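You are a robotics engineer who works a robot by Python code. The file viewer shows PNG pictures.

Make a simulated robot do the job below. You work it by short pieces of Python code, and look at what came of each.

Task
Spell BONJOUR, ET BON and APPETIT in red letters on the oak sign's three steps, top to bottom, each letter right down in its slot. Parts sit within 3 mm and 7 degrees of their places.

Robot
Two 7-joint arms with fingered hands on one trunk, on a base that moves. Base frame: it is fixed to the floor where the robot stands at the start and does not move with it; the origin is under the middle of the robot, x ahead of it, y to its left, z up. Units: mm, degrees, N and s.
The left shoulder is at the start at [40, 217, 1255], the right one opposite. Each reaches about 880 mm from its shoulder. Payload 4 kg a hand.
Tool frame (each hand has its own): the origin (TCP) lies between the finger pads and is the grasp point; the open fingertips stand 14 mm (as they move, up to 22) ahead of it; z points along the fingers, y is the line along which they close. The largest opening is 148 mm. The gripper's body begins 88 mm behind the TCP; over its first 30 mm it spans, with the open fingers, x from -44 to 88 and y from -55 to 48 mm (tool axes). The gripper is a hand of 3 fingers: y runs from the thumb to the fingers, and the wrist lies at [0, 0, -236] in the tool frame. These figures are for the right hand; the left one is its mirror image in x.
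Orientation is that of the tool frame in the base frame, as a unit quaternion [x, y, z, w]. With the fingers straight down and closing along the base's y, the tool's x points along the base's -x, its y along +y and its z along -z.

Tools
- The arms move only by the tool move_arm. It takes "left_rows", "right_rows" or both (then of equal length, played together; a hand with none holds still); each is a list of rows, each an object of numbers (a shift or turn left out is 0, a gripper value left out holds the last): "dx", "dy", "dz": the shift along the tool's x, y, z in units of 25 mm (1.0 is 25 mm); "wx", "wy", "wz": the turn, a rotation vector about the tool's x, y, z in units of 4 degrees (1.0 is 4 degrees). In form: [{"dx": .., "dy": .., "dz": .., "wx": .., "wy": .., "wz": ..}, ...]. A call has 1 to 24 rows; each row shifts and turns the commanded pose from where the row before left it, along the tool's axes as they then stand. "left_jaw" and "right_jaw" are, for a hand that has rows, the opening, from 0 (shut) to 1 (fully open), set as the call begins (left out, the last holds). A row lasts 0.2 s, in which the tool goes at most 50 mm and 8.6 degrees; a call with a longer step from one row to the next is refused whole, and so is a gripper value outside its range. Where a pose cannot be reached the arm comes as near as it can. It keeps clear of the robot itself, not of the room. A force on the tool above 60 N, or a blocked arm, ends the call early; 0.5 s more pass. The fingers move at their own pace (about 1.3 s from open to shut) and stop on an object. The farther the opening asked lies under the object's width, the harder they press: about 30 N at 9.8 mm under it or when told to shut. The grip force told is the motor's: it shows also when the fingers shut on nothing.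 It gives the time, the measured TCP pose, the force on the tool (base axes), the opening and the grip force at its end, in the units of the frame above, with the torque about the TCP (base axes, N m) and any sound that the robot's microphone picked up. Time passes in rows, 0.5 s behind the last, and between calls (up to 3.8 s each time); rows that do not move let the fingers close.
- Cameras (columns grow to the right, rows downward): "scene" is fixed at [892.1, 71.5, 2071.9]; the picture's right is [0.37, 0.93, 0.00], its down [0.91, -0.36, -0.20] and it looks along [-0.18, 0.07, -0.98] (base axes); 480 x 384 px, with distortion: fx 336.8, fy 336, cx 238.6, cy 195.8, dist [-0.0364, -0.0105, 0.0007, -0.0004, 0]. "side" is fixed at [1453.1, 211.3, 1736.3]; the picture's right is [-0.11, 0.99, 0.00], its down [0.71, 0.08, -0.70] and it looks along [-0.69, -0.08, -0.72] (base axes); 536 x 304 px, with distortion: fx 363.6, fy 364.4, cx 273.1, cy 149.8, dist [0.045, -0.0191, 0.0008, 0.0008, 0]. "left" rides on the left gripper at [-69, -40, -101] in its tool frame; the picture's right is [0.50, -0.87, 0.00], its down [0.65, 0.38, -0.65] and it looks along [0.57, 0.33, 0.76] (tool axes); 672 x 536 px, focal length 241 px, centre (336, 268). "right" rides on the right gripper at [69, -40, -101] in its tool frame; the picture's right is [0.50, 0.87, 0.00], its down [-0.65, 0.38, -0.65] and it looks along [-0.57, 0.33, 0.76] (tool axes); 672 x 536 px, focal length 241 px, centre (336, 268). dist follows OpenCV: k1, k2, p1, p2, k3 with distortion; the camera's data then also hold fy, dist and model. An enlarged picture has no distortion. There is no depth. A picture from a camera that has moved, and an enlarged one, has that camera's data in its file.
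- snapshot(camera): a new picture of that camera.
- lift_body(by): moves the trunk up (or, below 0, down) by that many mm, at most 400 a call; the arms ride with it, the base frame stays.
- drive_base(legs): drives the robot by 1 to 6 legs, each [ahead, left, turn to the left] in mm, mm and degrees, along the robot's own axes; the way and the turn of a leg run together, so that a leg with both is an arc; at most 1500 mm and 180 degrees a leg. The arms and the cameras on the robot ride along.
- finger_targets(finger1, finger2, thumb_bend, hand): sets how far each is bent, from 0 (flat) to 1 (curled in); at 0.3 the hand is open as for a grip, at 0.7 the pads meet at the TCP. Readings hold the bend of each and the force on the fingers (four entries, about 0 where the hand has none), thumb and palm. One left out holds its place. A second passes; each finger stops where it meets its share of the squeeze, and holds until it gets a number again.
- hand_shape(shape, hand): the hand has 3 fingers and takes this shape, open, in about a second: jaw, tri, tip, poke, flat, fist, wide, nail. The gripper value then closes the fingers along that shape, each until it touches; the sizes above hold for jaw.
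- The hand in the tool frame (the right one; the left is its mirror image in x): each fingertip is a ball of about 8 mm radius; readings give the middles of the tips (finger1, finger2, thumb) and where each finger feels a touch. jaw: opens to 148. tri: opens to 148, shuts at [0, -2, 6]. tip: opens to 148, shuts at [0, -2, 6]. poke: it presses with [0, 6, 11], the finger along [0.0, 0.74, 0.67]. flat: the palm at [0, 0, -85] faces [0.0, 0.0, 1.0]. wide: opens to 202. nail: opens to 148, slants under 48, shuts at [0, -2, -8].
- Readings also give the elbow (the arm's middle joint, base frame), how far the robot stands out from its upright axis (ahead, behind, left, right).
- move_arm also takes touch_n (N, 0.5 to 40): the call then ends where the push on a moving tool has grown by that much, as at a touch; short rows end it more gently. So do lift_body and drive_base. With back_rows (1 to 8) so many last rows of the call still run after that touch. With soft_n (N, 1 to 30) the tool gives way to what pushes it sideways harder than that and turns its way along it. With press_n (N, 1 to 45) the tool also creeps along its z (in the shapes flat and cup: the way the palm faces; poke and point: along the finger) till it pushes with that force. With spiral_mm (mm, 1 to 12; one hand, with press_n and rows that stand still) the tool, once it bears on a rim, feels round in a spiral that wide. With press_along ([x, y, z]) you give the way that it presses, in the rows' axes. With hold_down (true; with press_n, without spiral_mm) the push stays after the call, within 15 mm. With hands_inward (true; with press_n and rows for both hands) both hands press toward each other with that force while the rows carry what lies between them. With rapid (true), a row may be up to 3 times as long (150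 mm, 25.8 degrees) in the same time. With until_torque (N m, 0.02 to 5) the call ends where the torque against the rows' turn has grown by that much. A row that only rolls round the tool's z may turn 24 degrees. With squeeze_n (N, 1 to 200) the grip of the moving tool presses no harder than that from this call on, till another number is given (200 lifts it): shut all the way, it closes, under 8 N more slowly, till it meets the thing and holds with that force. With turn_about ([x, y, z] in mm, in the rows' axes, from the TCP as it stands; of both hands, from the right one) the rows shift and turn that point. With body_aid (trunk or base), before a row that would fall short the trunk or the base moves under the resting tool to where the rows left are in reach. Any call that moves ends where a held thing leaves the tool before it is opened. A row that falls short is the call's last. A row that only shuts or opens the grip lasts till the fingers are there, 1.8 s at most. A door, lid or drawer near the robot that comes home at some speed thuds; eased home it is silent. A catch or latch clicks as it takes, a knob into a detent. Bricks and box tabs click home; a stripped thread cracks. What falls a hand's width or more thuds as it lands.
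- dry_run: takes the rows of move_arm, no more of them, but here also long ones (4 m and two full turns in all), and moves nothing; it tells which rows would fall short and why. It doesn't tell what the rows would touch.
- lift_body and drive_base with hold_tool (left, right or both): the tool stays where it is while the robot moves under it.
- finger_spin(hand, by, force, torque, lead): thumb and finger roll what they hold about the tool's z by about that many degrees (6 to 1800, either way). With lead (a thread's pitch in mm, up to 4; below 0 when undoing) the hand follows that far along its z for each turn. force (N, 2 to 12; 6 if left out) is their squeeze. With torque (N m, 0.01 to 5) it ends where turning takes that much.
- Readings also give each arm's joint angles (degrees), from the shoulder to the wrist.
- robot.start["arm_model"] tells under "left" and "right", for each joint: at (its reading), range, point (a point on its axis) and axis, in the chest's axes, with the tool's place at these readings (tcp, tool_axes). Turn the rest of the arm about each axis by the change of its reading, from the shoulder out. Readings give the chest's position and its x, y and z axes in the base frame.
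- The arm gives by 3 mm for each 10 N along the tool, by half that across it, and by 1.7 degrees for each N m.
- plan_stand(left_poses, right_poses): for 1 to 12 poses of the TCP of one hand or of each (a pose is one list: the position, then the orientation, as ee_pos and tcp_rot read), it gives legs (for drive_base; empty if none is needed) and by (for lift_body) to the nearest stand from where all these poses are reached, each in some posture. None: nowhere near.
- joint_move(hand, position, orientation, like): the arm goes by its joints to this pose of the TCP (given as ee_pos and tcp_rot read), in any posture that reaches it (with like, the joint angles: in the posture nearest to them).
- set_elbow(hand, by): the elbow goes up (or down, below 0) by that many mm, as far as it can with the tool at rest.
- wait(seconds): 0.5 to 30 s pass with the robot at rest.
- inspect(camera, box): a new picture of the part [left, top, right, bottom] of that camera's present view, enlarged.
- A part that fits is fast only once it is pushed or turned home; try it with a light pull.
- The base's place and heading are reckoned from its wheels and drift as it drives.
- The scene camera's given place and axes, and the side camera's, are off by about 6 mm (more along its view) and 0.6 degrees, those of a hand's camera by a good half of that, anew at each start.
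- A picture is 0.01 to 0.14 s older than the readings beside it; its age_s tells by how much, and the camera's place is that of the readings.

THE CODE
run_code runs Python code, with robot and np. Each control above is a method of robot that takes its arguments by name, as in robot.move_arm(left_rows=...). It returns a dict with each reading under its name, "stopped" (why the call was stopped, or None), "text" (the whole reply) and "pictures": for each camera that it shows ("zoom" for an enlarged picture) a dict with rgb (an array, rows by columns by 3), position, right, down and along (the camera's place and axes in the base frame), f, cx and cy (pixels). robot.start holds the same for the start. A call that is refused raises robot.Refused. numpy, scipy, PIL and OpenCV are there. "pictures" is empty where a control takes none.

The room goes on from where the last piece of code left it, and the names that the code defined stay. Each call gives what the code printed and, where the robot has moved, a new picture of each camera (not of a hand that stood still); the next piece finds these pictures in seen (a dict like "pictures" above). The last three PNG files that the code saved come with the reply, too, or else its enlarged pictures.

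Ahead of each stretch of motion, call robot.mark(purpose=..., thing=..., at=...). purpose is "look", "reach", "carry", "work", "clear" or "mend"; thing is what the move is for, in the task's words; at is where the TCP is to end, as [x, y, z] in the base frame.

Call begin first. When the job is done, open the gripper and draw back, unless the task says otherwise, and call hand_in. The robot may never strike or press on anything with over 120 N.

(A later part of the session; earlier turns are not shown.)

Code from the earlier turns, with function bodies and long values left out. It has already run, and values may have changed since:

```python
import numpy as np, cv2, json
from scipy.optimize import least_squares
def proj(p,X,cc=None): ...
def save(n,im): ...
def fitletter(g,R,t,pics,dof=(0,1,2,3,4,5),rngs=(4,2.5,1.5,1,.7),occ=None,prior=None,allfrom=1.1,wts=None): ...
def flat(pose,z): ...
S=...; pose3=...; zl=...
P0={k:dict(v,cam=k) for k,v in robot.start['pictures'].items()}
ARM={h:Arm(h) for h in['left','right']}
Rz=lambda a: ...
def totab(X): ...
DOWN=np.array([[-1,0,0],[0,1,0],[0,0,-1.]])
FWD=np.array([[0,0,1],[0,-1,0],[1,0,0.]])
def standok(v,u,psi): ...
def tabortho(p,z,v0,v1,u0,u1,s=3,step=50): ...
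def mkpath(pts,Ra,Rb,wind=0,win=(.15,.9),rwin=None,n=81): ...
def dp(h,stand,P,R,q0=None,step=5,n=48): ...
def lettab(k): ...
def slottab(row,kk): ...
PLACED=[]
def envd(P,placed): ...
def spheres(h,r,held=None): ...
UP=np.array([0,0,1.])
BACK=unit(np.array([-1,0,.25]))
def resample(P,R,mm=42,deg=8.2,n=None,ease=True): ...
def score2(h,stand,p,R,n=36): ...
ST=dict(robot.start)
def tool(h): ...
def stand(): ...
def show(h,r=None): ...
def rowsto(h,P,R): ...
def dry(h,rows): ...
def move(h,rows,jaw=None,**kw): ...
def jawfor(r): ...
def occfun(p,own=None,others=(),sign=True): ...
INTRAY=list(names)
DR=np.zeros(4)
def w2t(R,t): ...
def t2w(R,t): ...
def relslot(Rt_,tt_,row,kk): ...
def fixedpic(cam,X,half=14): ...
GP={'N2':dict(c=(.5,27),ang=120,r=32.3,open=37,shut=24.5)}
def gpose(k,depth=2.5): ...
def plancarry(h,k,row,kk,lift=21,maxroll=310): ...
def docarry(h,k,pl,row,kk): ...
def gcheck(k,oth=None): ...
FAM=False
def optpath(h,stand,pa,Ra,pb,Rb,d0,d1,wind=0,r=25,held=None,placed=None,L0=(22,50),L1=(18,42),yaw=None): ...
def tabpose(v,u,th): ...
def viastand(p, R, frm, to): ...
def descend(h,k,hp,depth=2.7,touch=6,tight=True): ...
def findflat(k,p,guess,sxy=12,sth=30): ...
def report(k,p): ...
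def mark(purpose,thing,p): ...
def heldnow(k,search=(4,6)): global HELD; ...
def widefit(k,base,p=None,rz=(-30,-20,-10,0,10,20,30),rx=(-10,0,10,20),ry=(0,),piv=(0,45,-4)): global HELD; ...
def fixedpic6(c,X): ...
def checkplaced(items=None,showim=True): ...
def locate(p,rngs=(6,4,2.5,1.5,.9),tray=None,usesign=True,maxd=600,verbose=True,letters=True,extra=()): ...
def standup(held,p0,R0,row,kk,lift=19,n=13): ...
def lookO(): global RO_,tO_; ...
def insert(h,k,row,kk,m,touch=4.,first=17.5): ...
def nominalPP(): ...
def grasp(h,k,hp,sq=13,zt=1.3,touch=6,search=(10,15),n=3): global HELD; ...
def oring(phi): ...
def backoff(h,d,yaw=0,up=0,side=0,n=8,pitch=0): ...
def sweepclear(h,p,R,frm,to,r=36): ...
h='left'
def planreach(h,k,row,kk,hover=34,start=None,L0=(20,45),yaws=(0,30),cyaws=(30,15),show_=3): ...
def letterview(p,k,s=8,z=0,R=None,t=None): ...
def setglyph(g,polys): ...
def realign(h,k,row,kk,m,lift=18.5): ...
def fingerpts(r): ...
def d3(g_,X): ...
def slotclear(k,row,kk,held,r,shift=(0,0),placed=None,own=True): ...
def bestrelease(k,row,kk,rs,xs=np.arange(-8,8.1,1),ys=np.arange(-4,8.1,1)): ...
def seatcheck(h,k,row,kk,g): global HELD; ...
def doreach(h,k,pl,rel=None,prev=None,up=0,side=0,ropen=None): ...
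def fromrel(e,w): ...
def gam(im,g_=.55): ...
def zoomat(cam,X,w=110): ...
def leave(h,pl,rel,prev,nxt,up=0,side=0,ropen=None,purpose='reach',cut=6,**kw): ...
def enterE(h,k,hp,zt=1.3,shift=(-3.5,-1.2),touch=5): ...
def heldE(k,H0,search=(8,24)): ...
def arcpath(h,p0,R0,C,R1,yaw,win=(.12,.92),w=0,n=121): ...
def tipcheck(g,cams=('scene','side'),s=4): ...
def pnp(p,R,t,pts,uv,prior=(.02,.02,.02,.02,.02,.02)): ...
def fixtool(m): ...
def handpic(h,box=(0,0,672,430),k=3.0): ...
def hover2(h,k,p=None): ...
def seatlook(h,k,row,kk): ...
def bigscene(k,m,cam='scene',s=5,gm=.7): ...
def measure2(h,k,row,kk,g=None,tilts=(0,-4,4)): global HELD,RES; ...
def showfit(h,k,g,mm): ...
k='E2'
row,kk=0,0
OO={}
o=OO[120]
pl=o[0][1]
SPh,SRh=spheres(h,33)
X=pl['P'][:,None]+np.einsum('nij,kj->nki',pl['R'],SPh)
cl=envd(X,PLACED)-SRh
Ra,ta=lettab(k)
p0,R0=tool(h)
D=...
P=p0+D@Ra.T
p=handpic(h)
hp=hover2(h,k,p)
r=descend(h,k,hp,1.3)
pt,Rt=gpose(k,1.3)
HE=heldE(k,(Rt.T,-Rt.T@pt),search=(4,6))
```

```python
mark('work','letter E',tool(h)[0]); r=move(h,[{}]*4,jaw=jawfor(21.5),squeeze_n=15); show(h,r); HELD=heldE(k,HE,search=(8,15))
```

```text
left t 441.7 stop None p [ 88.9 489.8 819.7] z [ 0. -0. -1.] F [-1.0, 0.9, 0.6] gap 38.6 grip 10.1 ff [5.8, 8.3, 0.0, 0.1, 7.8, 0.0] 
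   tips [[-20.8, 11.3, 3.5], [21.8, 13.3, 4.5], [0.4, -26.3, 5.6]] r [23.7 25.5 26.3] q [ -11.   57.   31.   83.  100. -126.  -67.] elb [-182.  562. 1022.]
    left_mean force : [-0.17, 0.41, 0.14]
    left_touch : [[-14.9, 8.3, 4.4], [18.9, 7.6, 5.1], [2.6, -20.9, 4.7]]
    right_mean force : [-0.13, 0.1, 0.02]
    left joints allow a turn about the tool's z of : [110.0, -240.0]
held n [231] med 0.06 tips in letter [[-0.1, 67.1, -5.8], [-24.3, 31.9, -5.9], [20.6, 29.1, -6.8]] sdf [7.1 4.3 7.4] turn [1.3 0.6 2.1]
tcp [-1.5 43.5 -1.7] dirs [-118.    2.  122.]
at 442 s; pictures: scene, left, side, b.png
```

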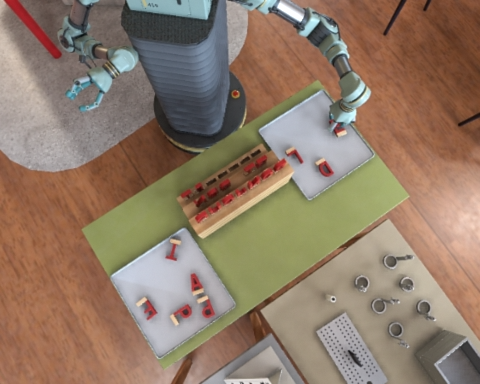

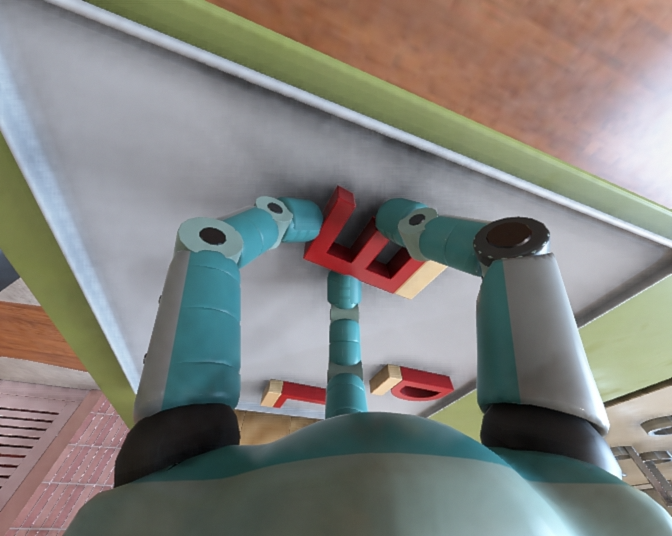

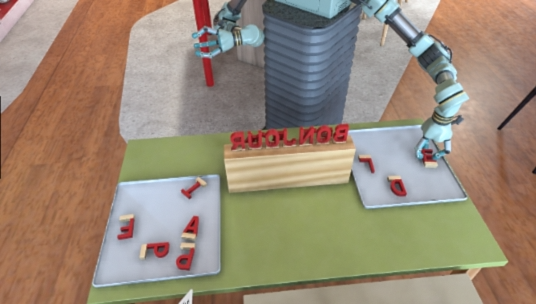

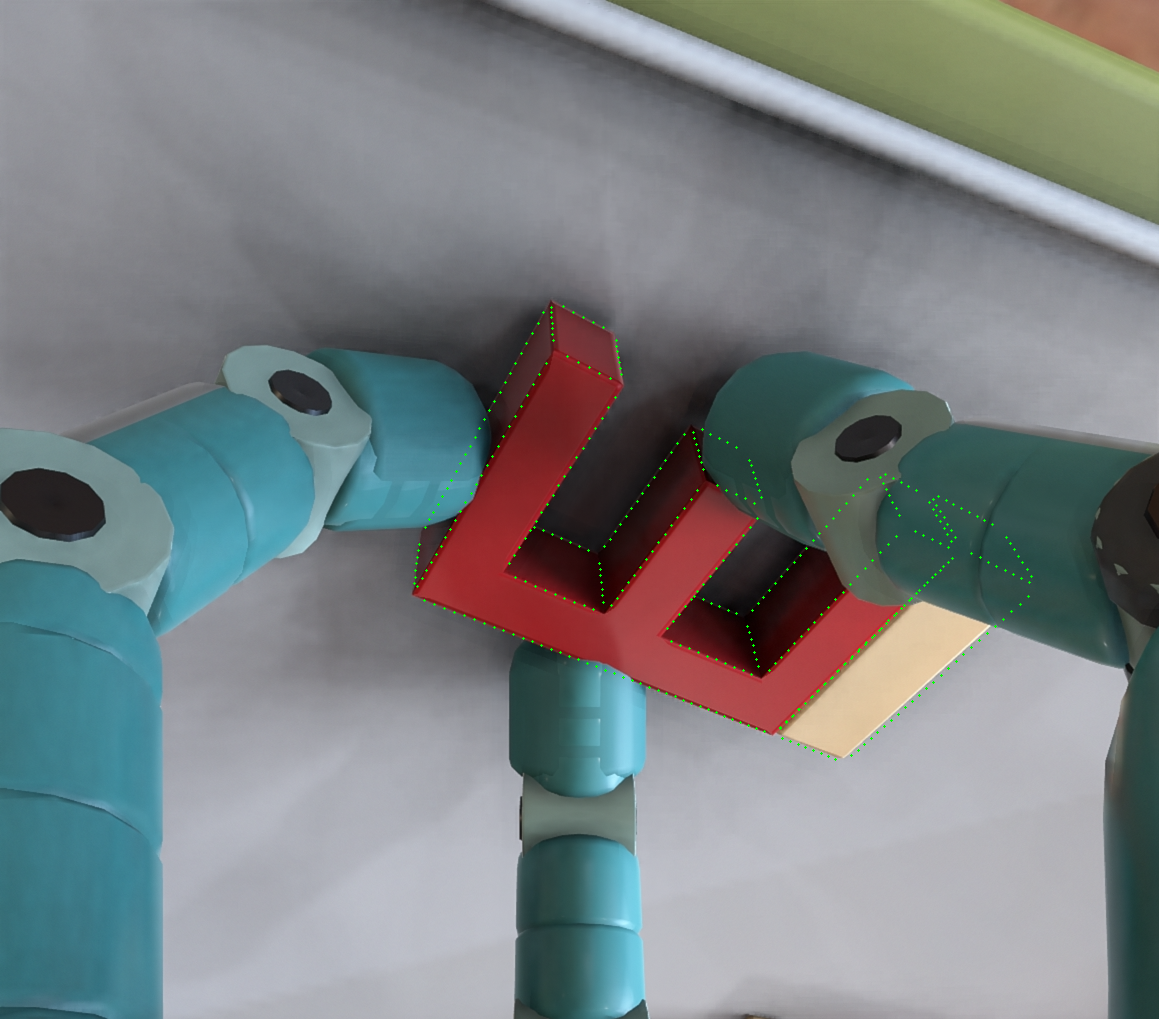

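```python
pl=plancarry(h,k,row,kk,lift=26)
if pl is not None:
    r=docarry(h,k,pl,row,kk)
    if not r['stopped']: g,m=measure2(h,k,row,kk)
```

```text
carry roll 170 len 563 m 14 jump 13 viol 1 [  39.   25.  -75.   97.   13. -143. -152.] dry: None
rows 29 err [-1.3 -0.6  0.9] [ 0.25 -0.06 -0.26]
left t 449.2 stop None p [ 14.6   0.9 901.1] z [ 1.   -0.01 -0.03] F [0.2, 0.5, 0.8] gap 39.1 grip 10.7 ff [2.6, 10.4, 0.1, 0.0, 10.4, 0.0] 
   tips [[-19.7, 10.7, 4.8], [21.9, 11.8, 5.1], [-0.3, -26.0, 4.0]] r [22.4 24.9 26. ] q [  39.   26.  -76.   99.   15. -145. -150.] elb [-138.  268.  948.]
    left_touch : [[-15.1, 8.0, 5.2], [19.2, 7.1, 5.2], [3.6, -21.1, 4.2]]
    left joints allow a turn about the tool's z of : [40.0, -250.0]
locate [ 0.06  0.32 -0.1   0.22 -0.05 -0.01] med 0.142 [('L', 78), ('N2', 102), ('J', 64), ('O3', 20), ('O1', 111), ('B1', 198), ('T2', 34), ('O2', 131), ('E1', 88), ('I', 66)] 371
as held [array([-0.5,  0.4, 26.2]), array([ 0.2, -0.1, -0.5])]
  fit [array([-2.5, -0.5, 25.7]), array([-0.4,  1.9, -3.1])] [184, 105, 40] 0.22
  fit [array([-2.1, -0.3, 25.7]), array([-0.2,  1.6, -2.3])] [185, 106, 40] 0.18
  fit [array([-3.5, -0.3, 26. ]), array([-0.1,  3. , -1.7])] [181, 100, 40] 0.22
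best  [array([-2.1, -0.3, 25.7]), array([-0.2,  1.6, -2.3])]
at 449 s; pictures: scene, left, side, a.png, b.png
```

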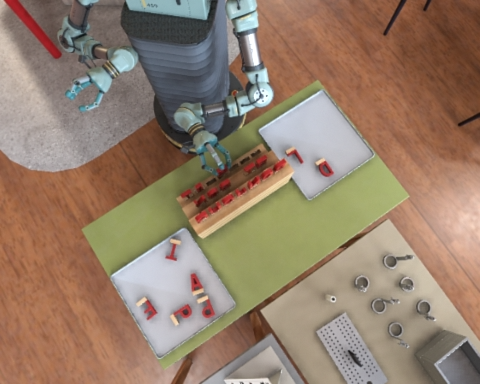

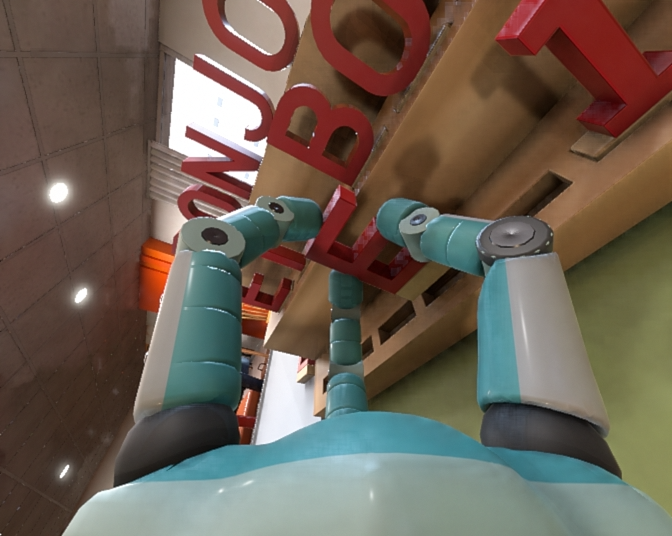

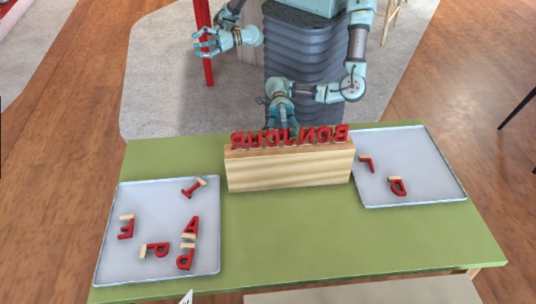

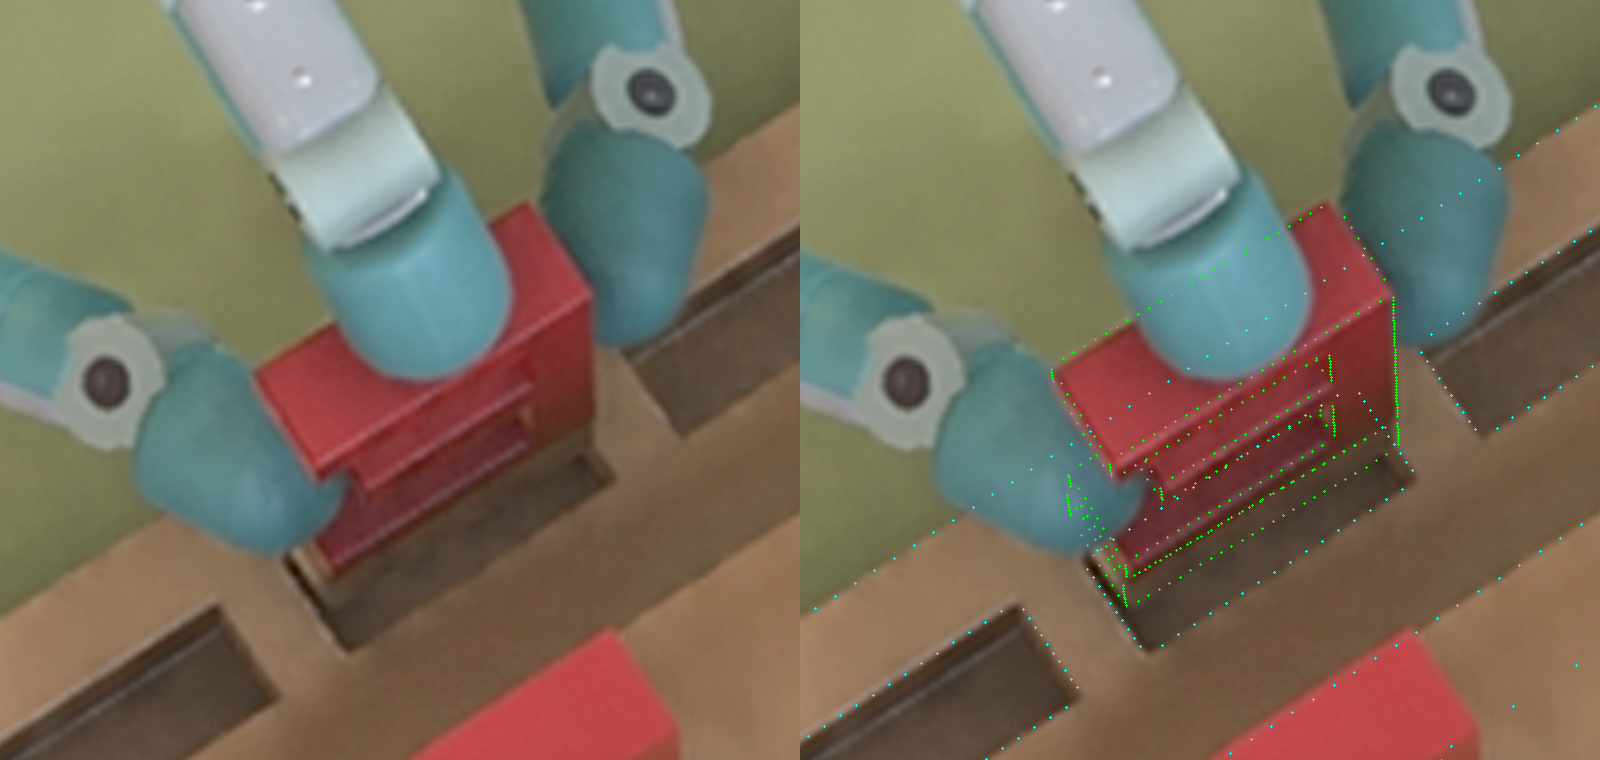

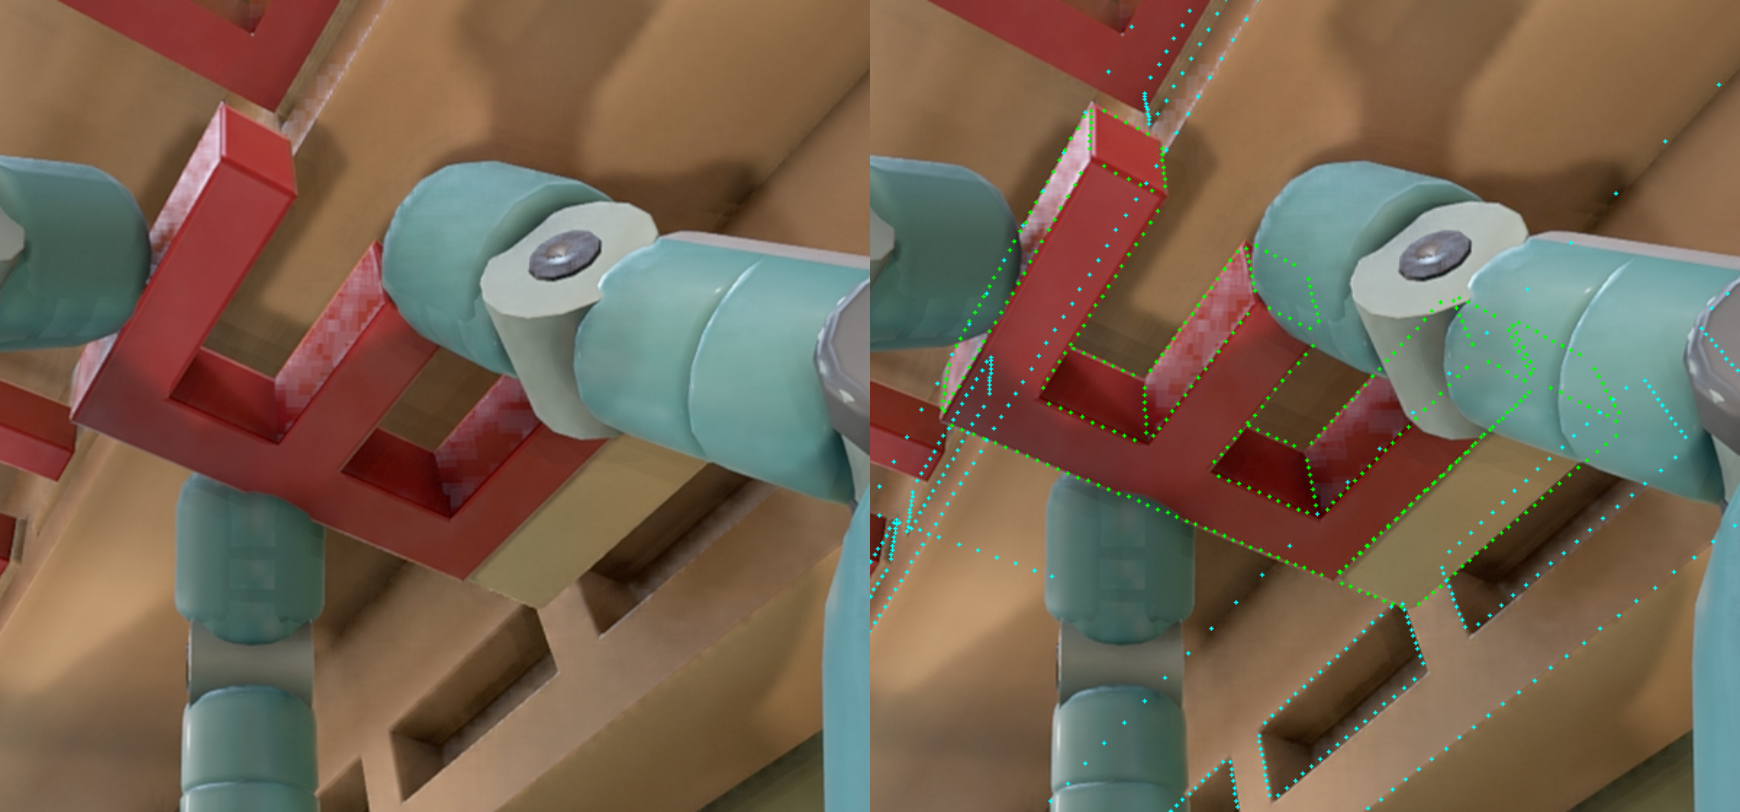

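```python
Rb,tb=slottab(row,kk); R_,t_,inf=fitletter('E',*t2w(*fromrel((-1.7,-.2,25.8),(-.1,1.3,-1.2))),[g],rngs=(1.2,.9,.7,.6),occ=occfun(g,None,(),False),prior=[.1]*6); mh=w2t(R_,t_); print([x.round(1) for x in relslot(*mh,row,kk)],inf['n'],inf['med'])
e1_,w1_=relslot(*mh,row,kk); e2_,w2_=relslot(*m,row,kk); m=fromrel((e1_+e2_)/2,(w1_+w2_)/2); print(relslot(*m,row,kk))
if np.linalg.norm(e1_-e2_)<2.5: r=insert(h,k,row,kk,m); g,m=seatlook(h,k,row,kk)
```

```text
[array([-1.6,  0. , 25.6]), array([ 0. ,  1.5, -1. ])] [185] 0.07115268173411794
(array([-1.83, -0.14, 25.64]), array([-0.1 ,  1.56, -1.67]))
left t 452.9 stop stopped in row 15 (left hand): the force on the tool changed by as much as was asked; the commanded pose now lies on the row's line, as far along as the tool got p [ 14.7   1.3 877.9] z [1.   0.02 0.  ] F [0.1, -0.6, 2.8] gap 38.8 grip 14.7 ff [6.2, 13.6, 0.0, 0.1, 14.5, 0.1] 
   tips [[-19.1, 11.0, 4.8], [21.9, 11.8, 5.1], [-0.4, -24.5, 4.8]] r [22.  24.9 24.5] q [  38.   24.  -77.   93.   12. -144. -147.] elb [-150.  261.  938.]
    left_touch : [[-15.1, 8.4, 4.1], [18.2, 7.7, 5.1], [3.3, -21.0, 4.9]]
    left joints allow a turn about the tool's z of : [50.0, -250.0]
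    stopped in row 15 (left hand) : the force on the tool changed by as much as was asked; the commanded pose now lies on the row's line, as far along as the tool got
left to seat [-0.1  0.5  0.6]
locate [-1.09 -1.01 -0.43  0.08  0.07  0.07] med 0.144 [('L', 61), ('N2', 109), ('J', 49), ('O3', 102), ('O1', 53), ('B1', 177), ('O2', 99), ('E1', 42), ('I', 52)] 367
seat [-2.   0.1  2.2] [-0.4  1.4  0.8] [155, 82, 22] 0.17 tcp in letter [-1.9 43.7 -2. ]
at 453 s; pictures: scene, left, side, a.png, b.png
```

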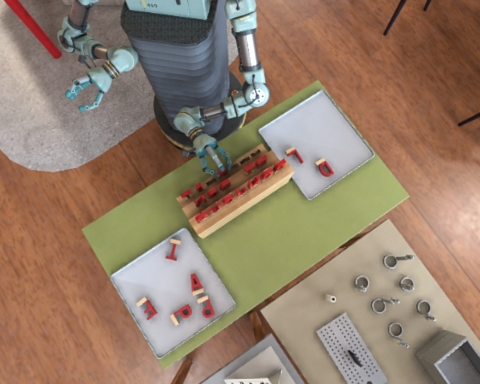

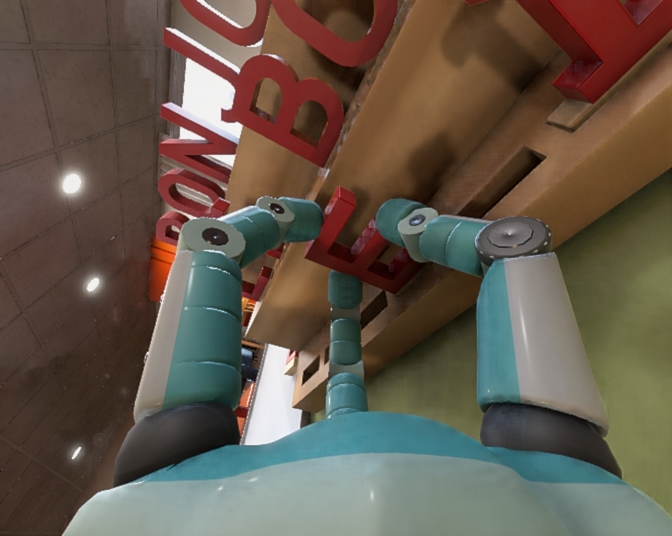

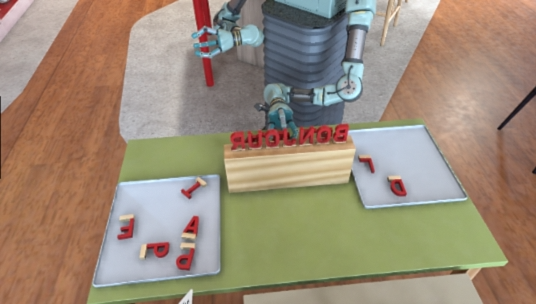

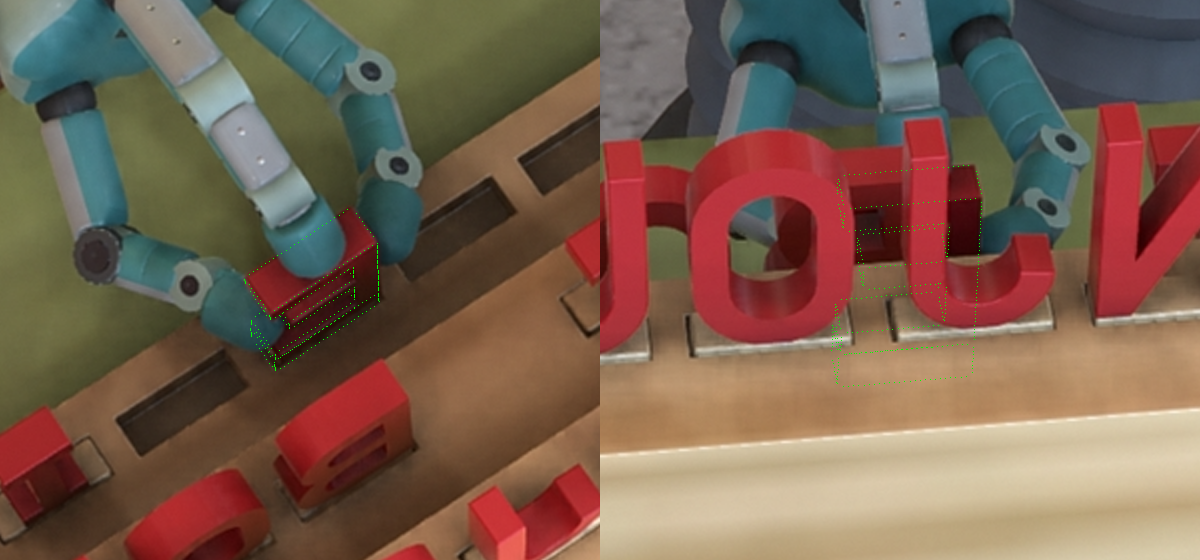

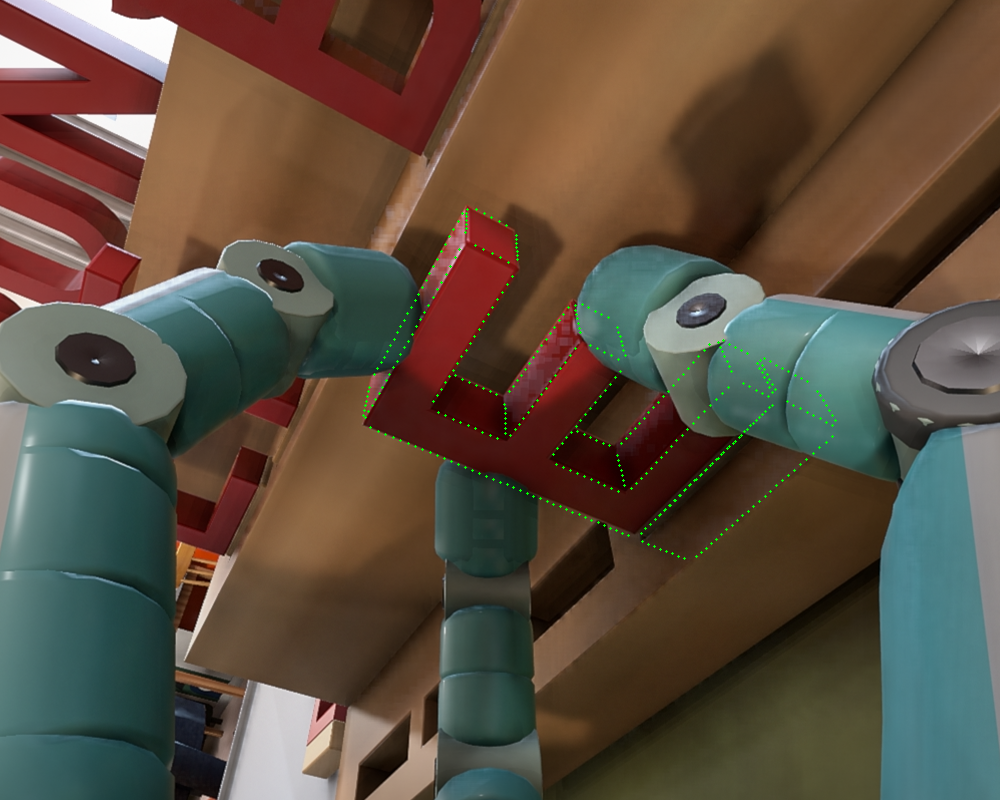

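```python
ims=[]
for kx in('T1','A','P2','P1','F'):
    R_,t_=flat(pose3[kx],zl); pss=[fixedpic(c,t_+R_@[0,25,0]) for c in('scene','side')]
    R2,t2,inf=fitletter(kx[0],R_,t_,pss,dof=(0,1,5),rngs=(2,1.2,.8),prior=[.1]*6,occ=occfun({},kx,[(o_,flat(pose3[o_],zl)) for o_ in INTRAY],True)); print(kx,inf)
    if kx in('A','P2','P1'): ims.append(letterview(pss[0],kx))
save('a',np.hstack(ims))
pz=zoomat('scene',Rz(S[2])@[280,-385,0]+[S[0],S[1],812],170); save('b',tabortho(pz,816,90,470,-570,-190,s=2.2,step=50))
```

```text
T1 {'n': [302, 276], 'med': 0.11833866755735456, 'x': array([0.06, 0.06, 0.1 ])}
A {'n': [307, 310], 'med': 0.25127707702269914, 'x': array([-0.03, -0.01, -0.81])}
P2 {'n': [326, 327], 'med': 0.14051424969926773, 'x': array([ 0.03, -0.02, -0.12])}
P1 {'n': [304, 332], 'med': 0.14064547674228317, 'x': array([-0.06,  0.01,  0.06])}
F {'n': [320, 315], 'med': 0.19568591007041927, 'x': array([ 0.21, -0.42, -0.11])}
at 453 s; pictures: a.png, b.png
```

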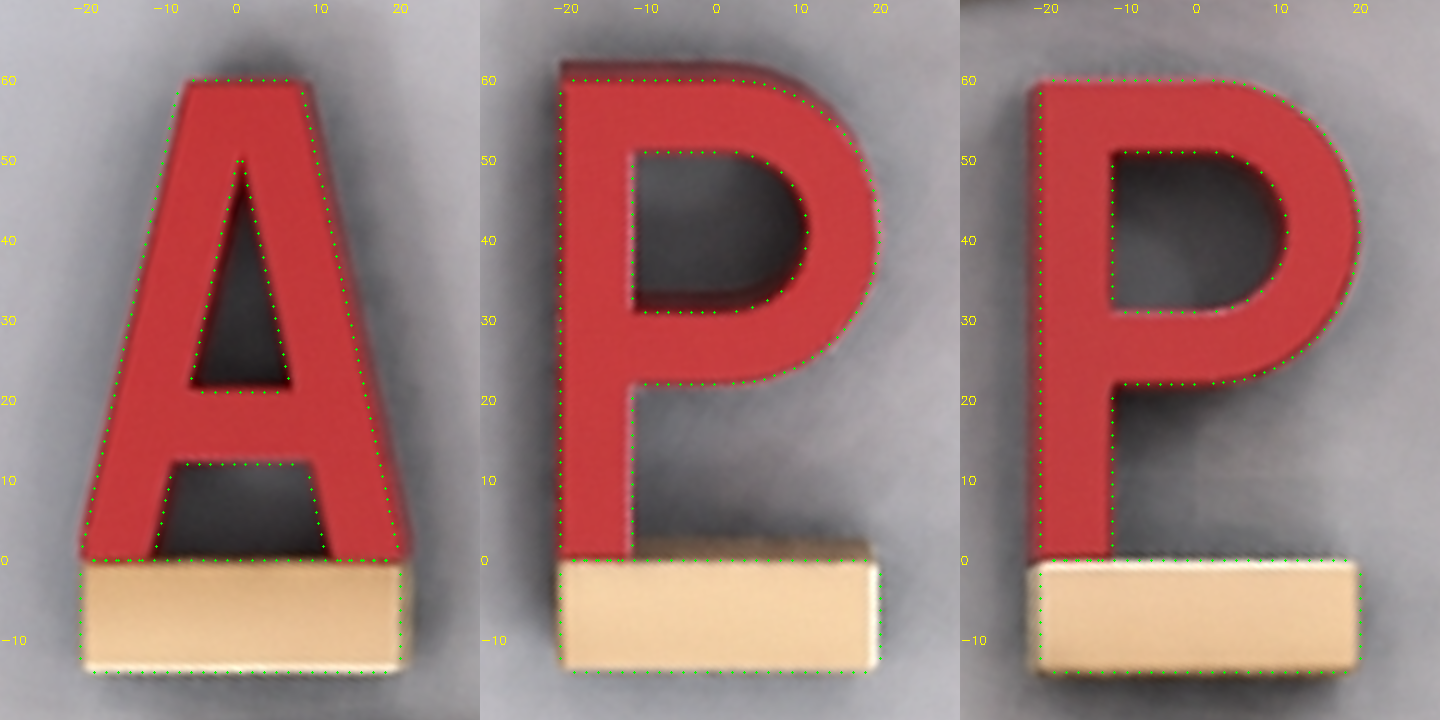

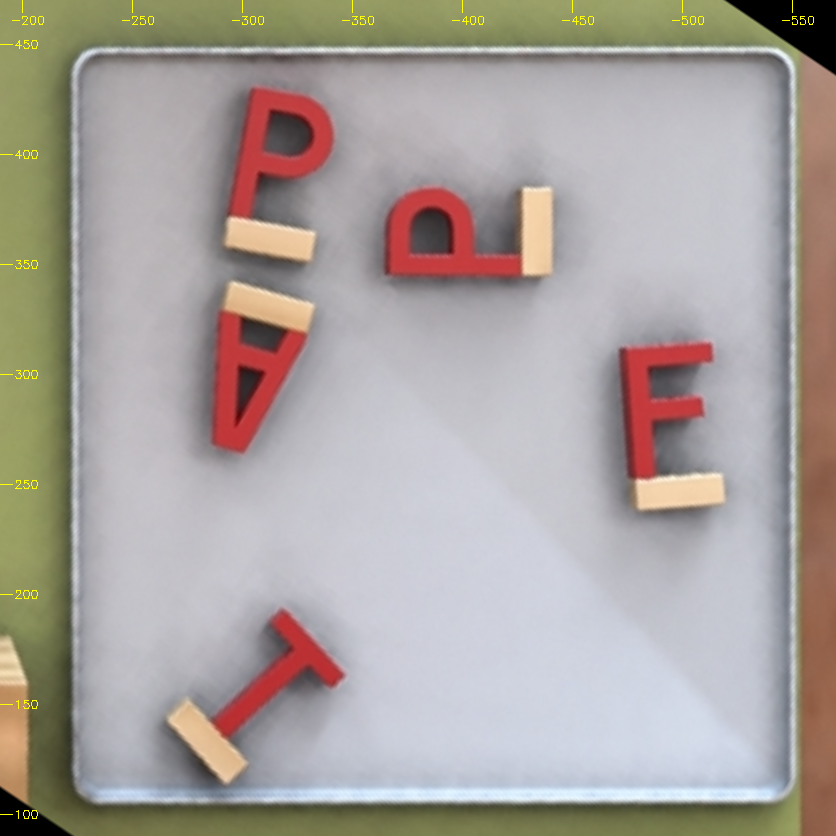

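```python
PLACED.append(('E2',0,0)); nominalPP()
GP['P1']=dict(c=(-.7,40.6),ang=18,r=26,open=30.5,shut=20); GP['P2']=dict(GP['P1'],ang=15); GP['A']=dict(c=(0,51.5),ang=0,r=19,open=25,shut=15)
for kx in('T1','A','P1','P2'): gcheck(kx)
IT=[('T1',0,-1),('P2',0,1),('P1',0,2),('A',0,3)]; EP={}
for kx,r_,kk_ in IT:
    pt,Rt=gpose(kx); Ra,ta=lettab(kx); Rb,tb=slottab(r_,kk_); EP[kx]=(ta+Ra@pt,tb+Rb@pt+[0,0,2])
import time; t0=time.time(); GRID={}
for hh in('right','left'):
  for v in range(-620,-300,30):
    for u in range(-560,121,40):
        for psi in range(-75,106,15):
            if not standok(v,u,psi): continue
            for z in(1130,1204):
                stn=(v,u,psi,z); a=[score2(hh,stn,EP[kx][0],DOWN) for kx,_,_ in IT]
                if max(a)<0 and hh=='left': continue
                GRID[hh,stn]=(a,[score2(hh,stn,EP[kx][1],FWD) for kx,_,_ in IT])
print(time.time()-t0,len(GRID))
for i,(kx,_,_) in enumerate(IT):
    for hh in('right','left'):
        b=sorted(((min(a[i],b_[i]),s) for (h_,s),(a,b_) in GRID.items() if h_==hh),reverse=True)[:3]; print(kx,hh,[(round(x),s) for x,s in b])
```

```text
T1 open tips [[0.0, 72.3], [18.2, 40.8], [-18.2, 40.8]] own [4.3 2.2 2.2] tray [41.9 29.7 42. ] contacts [[0.0, 66.0, 15.0, 0.0], [12.0, 45.0, 14.0, 52.0], [-12.0, 45.0, 14.0, 52.0]]
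A open tips [[0.0, 76.5], [21.7, 39.0], [-21.7, 39.0]] own [8.5 1.5 1.5] tray [42.  40.7 42. ] contacts [[0.0, 66.0, 15.0, 0.0], [18.0, 41.0, 21.0, 42.0], [-18.0, 41.0, 21.0, 41.0]]
P1 open tips [[8.7, 69.6], [19.7, 17.9], [-30.5, 34.3]] own [2.6 2.7 2.5] tray [-2.6 21.2 29. ] contacts [[7.0, 66.0, 26.0, 1.0], [17.0, 21.0, 26.0, 1.0], [-26.0, 35.0, 26.0, 12.0]]
P2 open tips [[7.2, 70.1], [20.9, 19.0], [-30.2, 32.7]] own [2.6 2.7 2.2] tray [12.6 42.  42. ] contacts [[6.0, 66.0, 26.0, 4.0], [18.0, 22.0, 26.0, 4.0], [-26.0, 34.0, 26.0, 15.0]]
144.77134132385254 5493
T1 right [(34, (-560, -560, 90, 1204)), (34, (-590, -120, 45, 1204)), (34, (-620, -200, 60, 1204))]
T1 left [(34, (-500, -560, -15, 1204)), (34, (-500, -560, -15, 1130)), (34, (-530, -560, -30, 1130))]
P2 right [(26, (-410, -560, 105, 1204)), (24, (-440, -560, 105, 1204)), (24, (-440, -520, 105, 1204))]
P2 left [(21, (-440, -560, -60, 1204)), (17, (-410, -560, -60, 1204)), (16, (-470, -520, -75, 1130))]
P1 right [(17, (-410, -440, 75, 1130)), (16, (-410, -400, 75, 1204)), (14, (-410, -480, 90, 1130))]
P1 left [(13, (-410, -440, -75, 1204)), (10, (-410, -560, -60, 1130)), (9, (-410, -480, -75, 1130))]
A right [(33, (-500, -440, 105, 1204)), (32, (-530, -480, 105, 1130)), (31, (-530, -440, 90, 1130))]
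A left [(30, (-410, -560, -15, 1204)), (27, (-440, -520, -30, 1204)), (27, (-410, -520, -15, 1204))]
at 453 s; pictures: none, as the robot has not moved
```

```python
res=[]
for v in range(-440,-340,15):
    for u in range(-520,-279,30):
        for psi in range(60,121,10):
            if not standok(v,u,psi): continue
            for z in(1100,1150,1200):
                stn=(v,u,psi,z); a=score2('right',stn,EP['P1'][0],DOWN)
                if a<8: continue
                b=score2('right',stn,EP['A'][1],FWD)
                if b<0: b2=score2('right',stn,EP['P1'][1],FWD)
                else: b2=99
                if b2<8: continue
                res.append((stn,[score2('right',stn,EP[kx][0],DOWN) for kx,_,_ in IT],[score2('right',stn,EP[kx][1],FWD) for kx,_,_ in IT]))
print(len(res))
for x in sorted(res,key=lambda x:-min(x[1]+x[2]))[:10]: print(x[0],np.round(x[1]),np.round(x[2]))
print()
for x in sorted(res,key=lambda x:-min(x[1][1:3]+x[2][1:3]))[:6]: print(x[0],np.round(x[1]),np.round(x[2]))
print(ARM['right'].lim.tolist(),ST['stands out'])
```

```text
293
(-440, -370, 80, 1150) [32. 35. 15. 41.] [ 2.  2.  2. 12.]
(-440, -400, 80, 1150) [35. 36. 11. 45.] [ 3.  1.  7. 18.]
(-410, -430, 90, 1200) [33. 27. 15. 39.] [ 1.  7. 15. 18.]
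(-425, -400, 90, 1200) [32. 27. 16. 37.] [ 0.  7. 14. 16.]
(-425, -400, 80, 1150) [33. 39. 25. 44.] [ 0.  0.  6. 17.]
(-425, -340, 80, 1200) [34. 25. 21. 42.] [-1.  4.  7.  9.]
(-440, -340, 80, 1150) [28. 35. 17. 38.] [ 2. -1.  2.  4.]
(-425, -400, 80, 1200) [37. 28. 17. 46.] [-2.  8. 10. 11.]
(-440, -310, 80, 1150) [26. 34. 13. 35.] [-2.  1.  0.  1.]
(-410, -400, 80, 1150) [30. 40. 27. 43.] [-2. -1.  5. 14.]

(-410, -490, 100, 1200) [32. 33. 17. 34.] [ -8.  15.  22. -99.]
(-395, -490, 100, 1200) [31. 35. 29. 35.] [-99.  14.  21. -99.]
(-395, -520, 110, 1200) [32. 24. 17. 33.] [-99.  14.  27. -99.]
(-395, -460, 90, 1200) [32. 30. 19. 41.] [  2.  11.  16. -99.]
(-410, -520, 100, 1200) [33. 29. 12. 38.] [ -4.  20.  10. -99.]
(-425, -460, 90, 1200) [36. 26. 10. 43.] [ -3.  14.  19. -99.]
[[-66.0, 170.0], [-23.0, 147.0], [-147.0, 147.0], [2.0, 144.0], [-164.0, 164.0], [-164.0, 164.0], [-172.0, 172.0]] [588.0, 276.0, 406.0, 490.0]
at 453 s; pictures: none, as the robot has not moved
```

```python
def floorpt(cam,px,z=0):
    p=P0[cam]; from scipy.optimize import fsolve
    s=least_squares(lambda x:proj(p,np.array([x[0],x[1],z]))[0]-px,[0,0]); return totab(np.array([s.x[0],s.x[1],z]))
print(floorpt('side',(208,84)),floorpt('scene',(58,55)))
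for z in(300,600,900): print(z,floorpt('side',(202,0),z).round(),floorpt('scene',(0,18),z).round())
a=robot.inspect(camera='side',box=[100,0,400,170])['pictures']['zoom']['rgb']; b=robot.inspect(camera='scene',box=[0,0,240,192])['pictures']['zoom']['rgb']
save('a',np.hstack([cv2.resize(a,(1000,567)),cv2.resize(b,(709,567))])); z=robot.snapshot(camera='right')['pictures']['right']; save('b',z['rgb']); print(tool('right'))
```

```text
[-1567.02  -402.75     0.  ] [-1516.41  -371.58     0.  ]
300 [-2465.  -437.   300.] [-1660.  -509.   300.]
600 [-1761.  -372.   600.] [-1322.  -447.   600.]
900 [-1056.  -307.   900.] [-985. -384.  900.]
(array([-482.63, -302.85,  958.8 ]), array([[-0.99,  0.05,  0.15],
       [-0.15,  0.04, -0.99],
       [-0.06, -1.  , -0.03]]))
at 453 s; pictures: a.png, b.png
```

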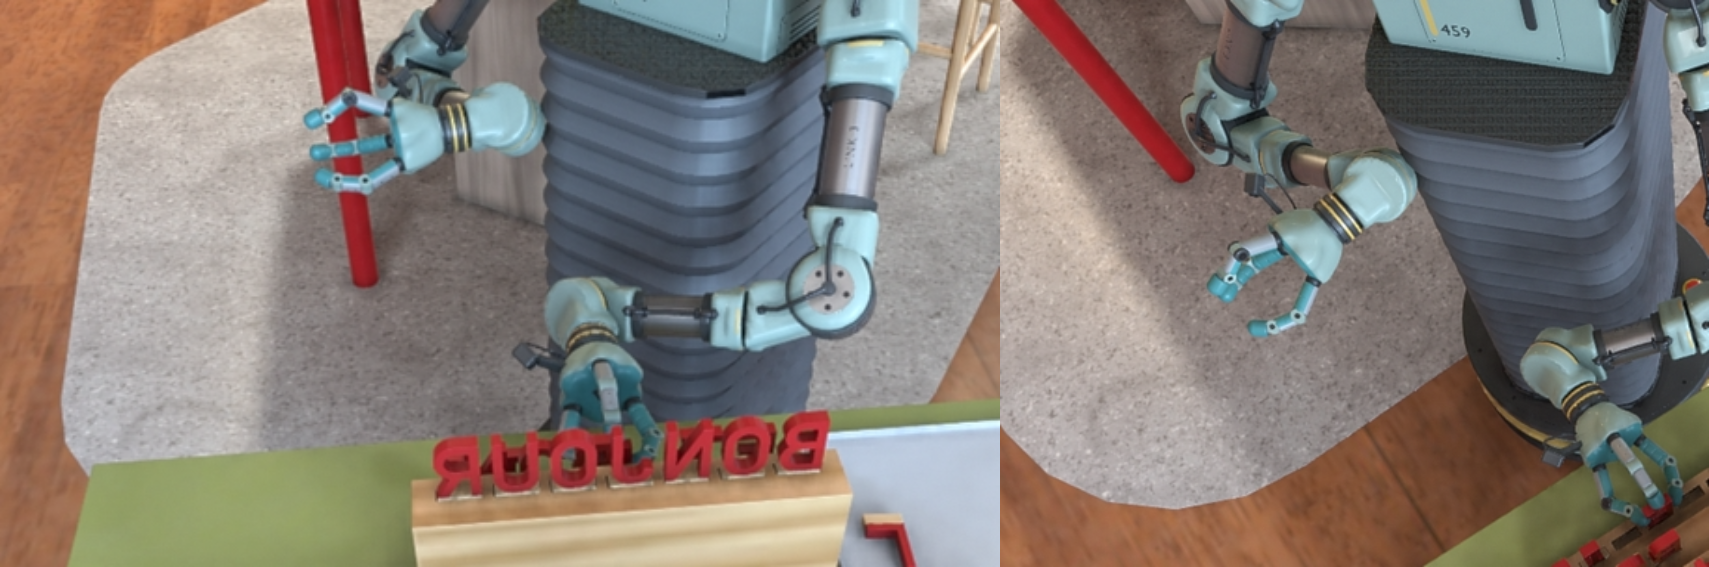

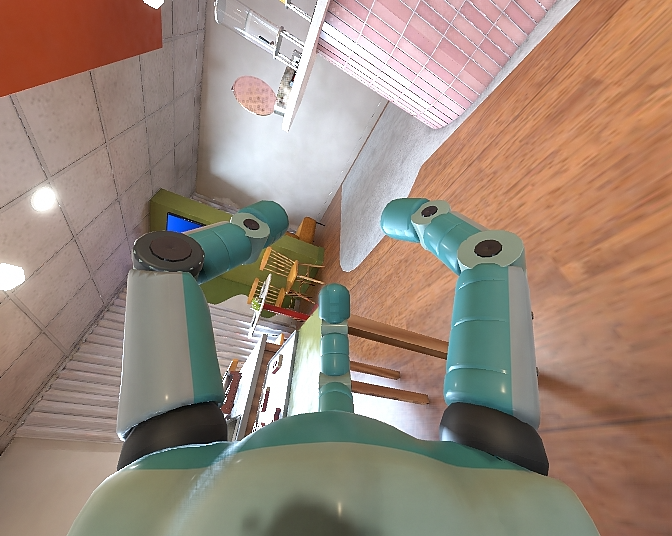

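```python
for grp in([0,3],[0,1],[1,2],[2,3],[1,3],[0,1,3]):
    b=sorted(((min(min(a[i],b_[i]) for i in grp),s) for (h_,s),(a,b_) in GRID.items() if h_=='right'),reverse=True)[:5]; print([IT[i][0] for i in grp],[(round(x),s) for x,s in b])
def evalpath(h,stn,k,row,kk,yaws=(15,30,45),angs=(0,),hover=0):
    global FAM
    out=[]; g0=dict(GP[k])
    for da in angs:
        GP[k]=dict(g0,ang=g0['ang']+da); pt,Rt=gpose(k); Ra,ta=lettab(k); Rb,tb=slottab(row,kk); pa=ta+Ra@pt; pb=tb+Rb@pt+[0,0,4]; r0=mkpath([pa,pb],Ra@Rt,Rb@Rt,0,n=2)[2]
        for w in(-1,0,1):
            if abs(r0+360*w)>290: continue
            for yw in yaws:
                pl=optpath(h,stn,pa,Ra@Rt,pb,Rb@Rt,UP,BACK,w,r=GP[k]['r'],held=(pt,Rt),yaw=yw); FAM=True; d=dp(h,stn,pl['P'],pl['R'],step=15); FAM=False
                if d: out.append((round(d['cost']),'ang %d yaw %d roll %d m %d j %d'%(g0['ang']+da,yw,pl['roll'],d['m'],d['jump']),d['q'][0].round().tolist(),d['q'][-1].round().tolist(),d['E'][-1].round().tolist()))
    GP[k]=g0; out.sort(); print(stn,k,*out[:2],sep='\n    ')
evalpath('right',(-405,-480,100,1200),'P1',0,2,angs=(0,240)); evalpath('right',(-405,-480,100,1200),'P2',0,1,angs=(0,240))
```

```text
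['T1', 'A'] [(21, (-530, -280, 75, 1204)), (19, (-530, -240, 75, 1204)), (18, (-560, -280, 75, 1204)), (18, (-560, -240, 75, 1204)), (18, (-530, -320, 75, 1204))]
['T1', 'P2'] [(9, (-470, -440, 75, 1204)), (9, (-440, -520, 90, 1204)), (8, (-440, -560, 105, 1204)), (8, (-470, -360, 75, 1204)), (7, (-470, -400, 75, 1204))]
['P2', 'P1'] [(11, (-410, -440, 90, 1204)), (10, (-410, -480, 105, 1204)), (10, (-410, -480, 90, 1204)), (5, (-410, -400, 90, 1204)), (5, (-410, -560, 105, 1130))]
['P1', 'A'] [(13, (-410, -400, 90, 1204)), (13, (-410, -480, 105, 1204)), (13, (-410, -440, 105, 1204)), (10, (-380, -400, 90, 1204)), (9, (-440, -400, 75, 1130))]
['P2', 'A'] [(14, (-470, -360, 75, 1204)), (12, (-440, -480, 105, 1204)), (10, (-470, -400, 90, 1204)), (10, (-410, -480, 105, 1204)), (10, (-440, -400, 90, 1204))]
['T1', 'P2', 'A'] [(8, (-470, -360, 75, 1204)), (4, (-470, -320, 75, 1130)), (4, (-470, -320, 75, 1204)), (4, (-470, -240, 75, 1130)), (3, (-470, -280, 75, 1204))]
(-405, -480, 100, 1200)
    P1
    (9174, 'ang 18 yaw 15 roll -10 m 10 j 26', [130.0, 114.0, -124.0, 38.0, 107.0, -96.0, -93.0], [72.0, 23.0, -131.0, 52.0, 110.0, -150.0, 44.0], [-131.0, -70.0, 1074.0])
    (10008, 'ang 18 yaw 30 roll -10 m 10 j 28', [130.0, 114.0, -124.0, 38.0, 107.0, -96.0, -93.0], [72.0, 23.0, -131.0, 52.0, 110.0, -150.0, 44.0], [-131.0, -70.0, 1074.0])
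(-405, -480, 100, 1200)
    P2
    (12212, 'ang 255 yaw 30 roll -270 m 1 j 29', [95.0, 123.0, -121.0, 64.0, 121.0, -77.0, 46.0], [78.0, 24.0, -145.0, 70.0, 127.0, -152.0, -61.0], [-122.0, -61.0, 1110.0])
    (12349, 'ang 255 yaw 45 roll -270 m 1 j 23', [95.0, 123.0, -121.0, 64.0, 121.0, -77.0, 46.0], [78.0, 24.0, -145.0, 70.0, 127.0, -152.0, -61.0], [-122.0, -61.0, 1110.0])
at 453 s; pictures: none, as the robot has not moved
```

```python
def vdry(h,stn,P,R,pre=None):
    cur=stand(); out=[]
    for p,r_ in zip(P,R):
        q,Q=viastand(p,r_,cur,stn); out.append((q+[0,0,cur[3]-stn[3]],Q))
    return np.array([o_[0] for o_ in out]),np.array([o_[1] for o_ in out])
def trial(h,stn,k,row,kk,da=0,yaws=(15,30),verbose=True):
    g0=dict(GP[k]); GP[k]=dict(g0,ang=g0['ang']+da); pt,Rt=gpose(k); GP[k]=g0; Ra,ta=lettab(k); Rb,tb=slottab(row,kk); pa=ta+Ra@pt; pb=tb+Rb@pt+[0,0,2]; r0=mkpath([pa,pb],Ra@Rt,Rb@Rt,0,n=2)[2]; out=[]
    p0,R0=tool(h); (pa_,),(Ra_,)=vdry(h,stn,[pa],[Ra@Rt]); c=np.array(stand()[:2]+(0,)); r1=mkpath([p0,pa_],R0,Ra_,0,n=2)[2]
    for w in(-1,0,1):
        if abs(r0+360*w)>290: continue
        for yw in yaws:
            pl=optpath(h,stn,pa,Ra@Rt,pb+[0,0,20],Rb@Rt,UP,BACK,w,r=GP[k]['r'],held=(pt,Rt),yaw=yw); b=resample(pl['P'],pl['R'],n=14,ease=False); b=vdry(h,stn,np.vstack([b[0],[pb]]),np.concatenate([b[1],[Rb@Rt]]))
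            for w1 in(-1,0,1):
                if abs(r1+360*w1)>290: continue
                a=arcpath(h,p0,R0,[p0,(p0+pa_)/2+[0,0,60],pa_],Ra_,0,win=(0,1),w=w1); a=resample(a['P'],a['R'],n=8,ease=False)
                d=dry(h,rowsto(h,np.vstack([a[0],b[0]]),np.concatenate([a[1],b[1]]))); out.append((d is None,da,round(pl['roll']),yw,round(r1+360*w1),None if d is None else str(d)[:110]))
    if verbose:
        for x in out: print(stn,k,x)
    return out
o=trial('right',(-405,-480,100,1200),'P1',0,2,yaws=(15,))
o=trial('right',(-410,-430,88,1200),'P1',0,2,yaws=(15,))
```

```text
(-405, -480, 100, 1200) P1 (False, 0, -10, 15, -273, 'row 1, 2, 3, 4, 5, 6, 14, 15, 16, 17, 18, 19, 20, 21, 22, 23 (row 1: joint 4 at its end (1 is at the shoulder)')
(-405, -480, 100, 1200) P1 (False, 0, -10, 15, 87, 'row 1, 2, 3, 4, 5, 6, 7, 8, 9, 10, 11, 12, 13, 14, 15, 16, 17, 18 (row 1: joint 4 at its end (1 is at the shou')
(-410, -430, 88, 1200) P1 (False, 0, -10, 15, -285, 'row 1, 2, 3, 4, 5, 6, 13, 14, 15, 16, 17, 18, 19, 20, 21, 22, 23 (row 1: joint 4 at its end (1 is at the shoul')
(-410, -430, 88, 1200) P1 (False, 0, -10, 15, 75, 'row 1, 2, 3, 4, 5, 6, 7, 8, 9, 10, 11, 12, 13, 14, 15, 16, 17 (row 1: joint 4 at its end (1 is at the shoulder')
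at 453 s; pictures: scene, side
```

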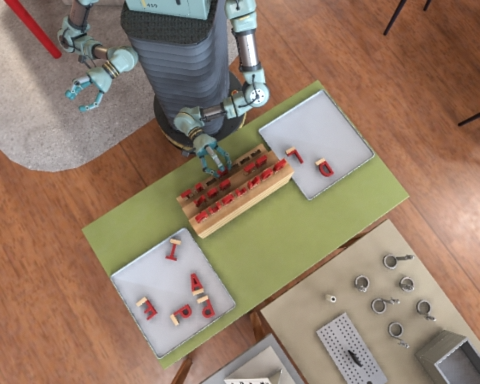

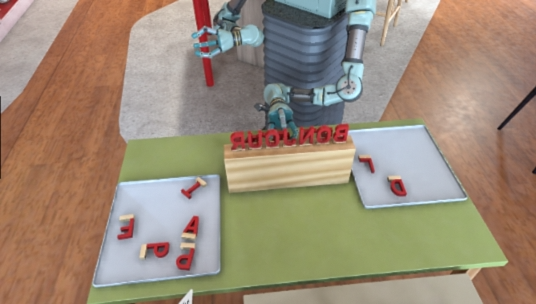

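```python
res=[]
for v in range(-620,-499,20):
    for u in range(-340,-99,30):
        for psi in range(40,91,10):
            for z in(1130,1170,1205):
                stn=(v,u,psi,z); a=score2('right',stn,EP['A'][0],DOWN)
                if a<12: continue
                res.append((stn,[score2('right',stn,EP['T1'][0],DOWN),a],[score2('right',stn,EP[kx][1],FWD) for kx,_,_ in IT]))
print(len(res))
for x in sorted(res,key=lambda x:-min(x[1]+x[2]))[:14]: print(x[0],np.round(x[1]),np.round(x[2]))
```

```text
474
(-540, -340, 70, 1205) [47. 27.] [20. 22. 21. 20.]
(-540, -250, 60, 1205) [47. 24.] [22. 20. 18. 19.]
(-560, -340, 80, 1205) [38. 18.] [19. 24. 29. 30.]
(-540, -250, 70, 1205) [44. 31.] [22. 18. 18. 21.]
(-560, -280, 70, 1170) [45. 22.] [21. 18. 18. 24.]
(-540, -130, 60, 1205) [41. 19.] [20. 22. 18. 18.]
(-540, -160, 60, 1205) [42. 22.] [21. 20. 17. 21.]
(-540, -190, 70, 1205) [37. 17.] [25. 18. 19. 18.]
(-520, -340, 80, 1205) [40. 24.] [18. 17. 22. 24.]
(-540, -310, 70, 1205) [45. 29.] [17. 19. 22. 26.]
(-540, -280, 70, 1205) [45. 31.] [19. 17. 23. 21.]
(-540, -280, 60, 1205) [47. 22.] [19. 18. 17. 19.]
(-560, -310, 80, 1205) [36. 20.] [17. 22. 26. 27.]
(-560, -340, 70, 1170) [45. 18.] [18. 17. 23. 28.]
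at 453 s; pictures: none, as the robot has not moved
```

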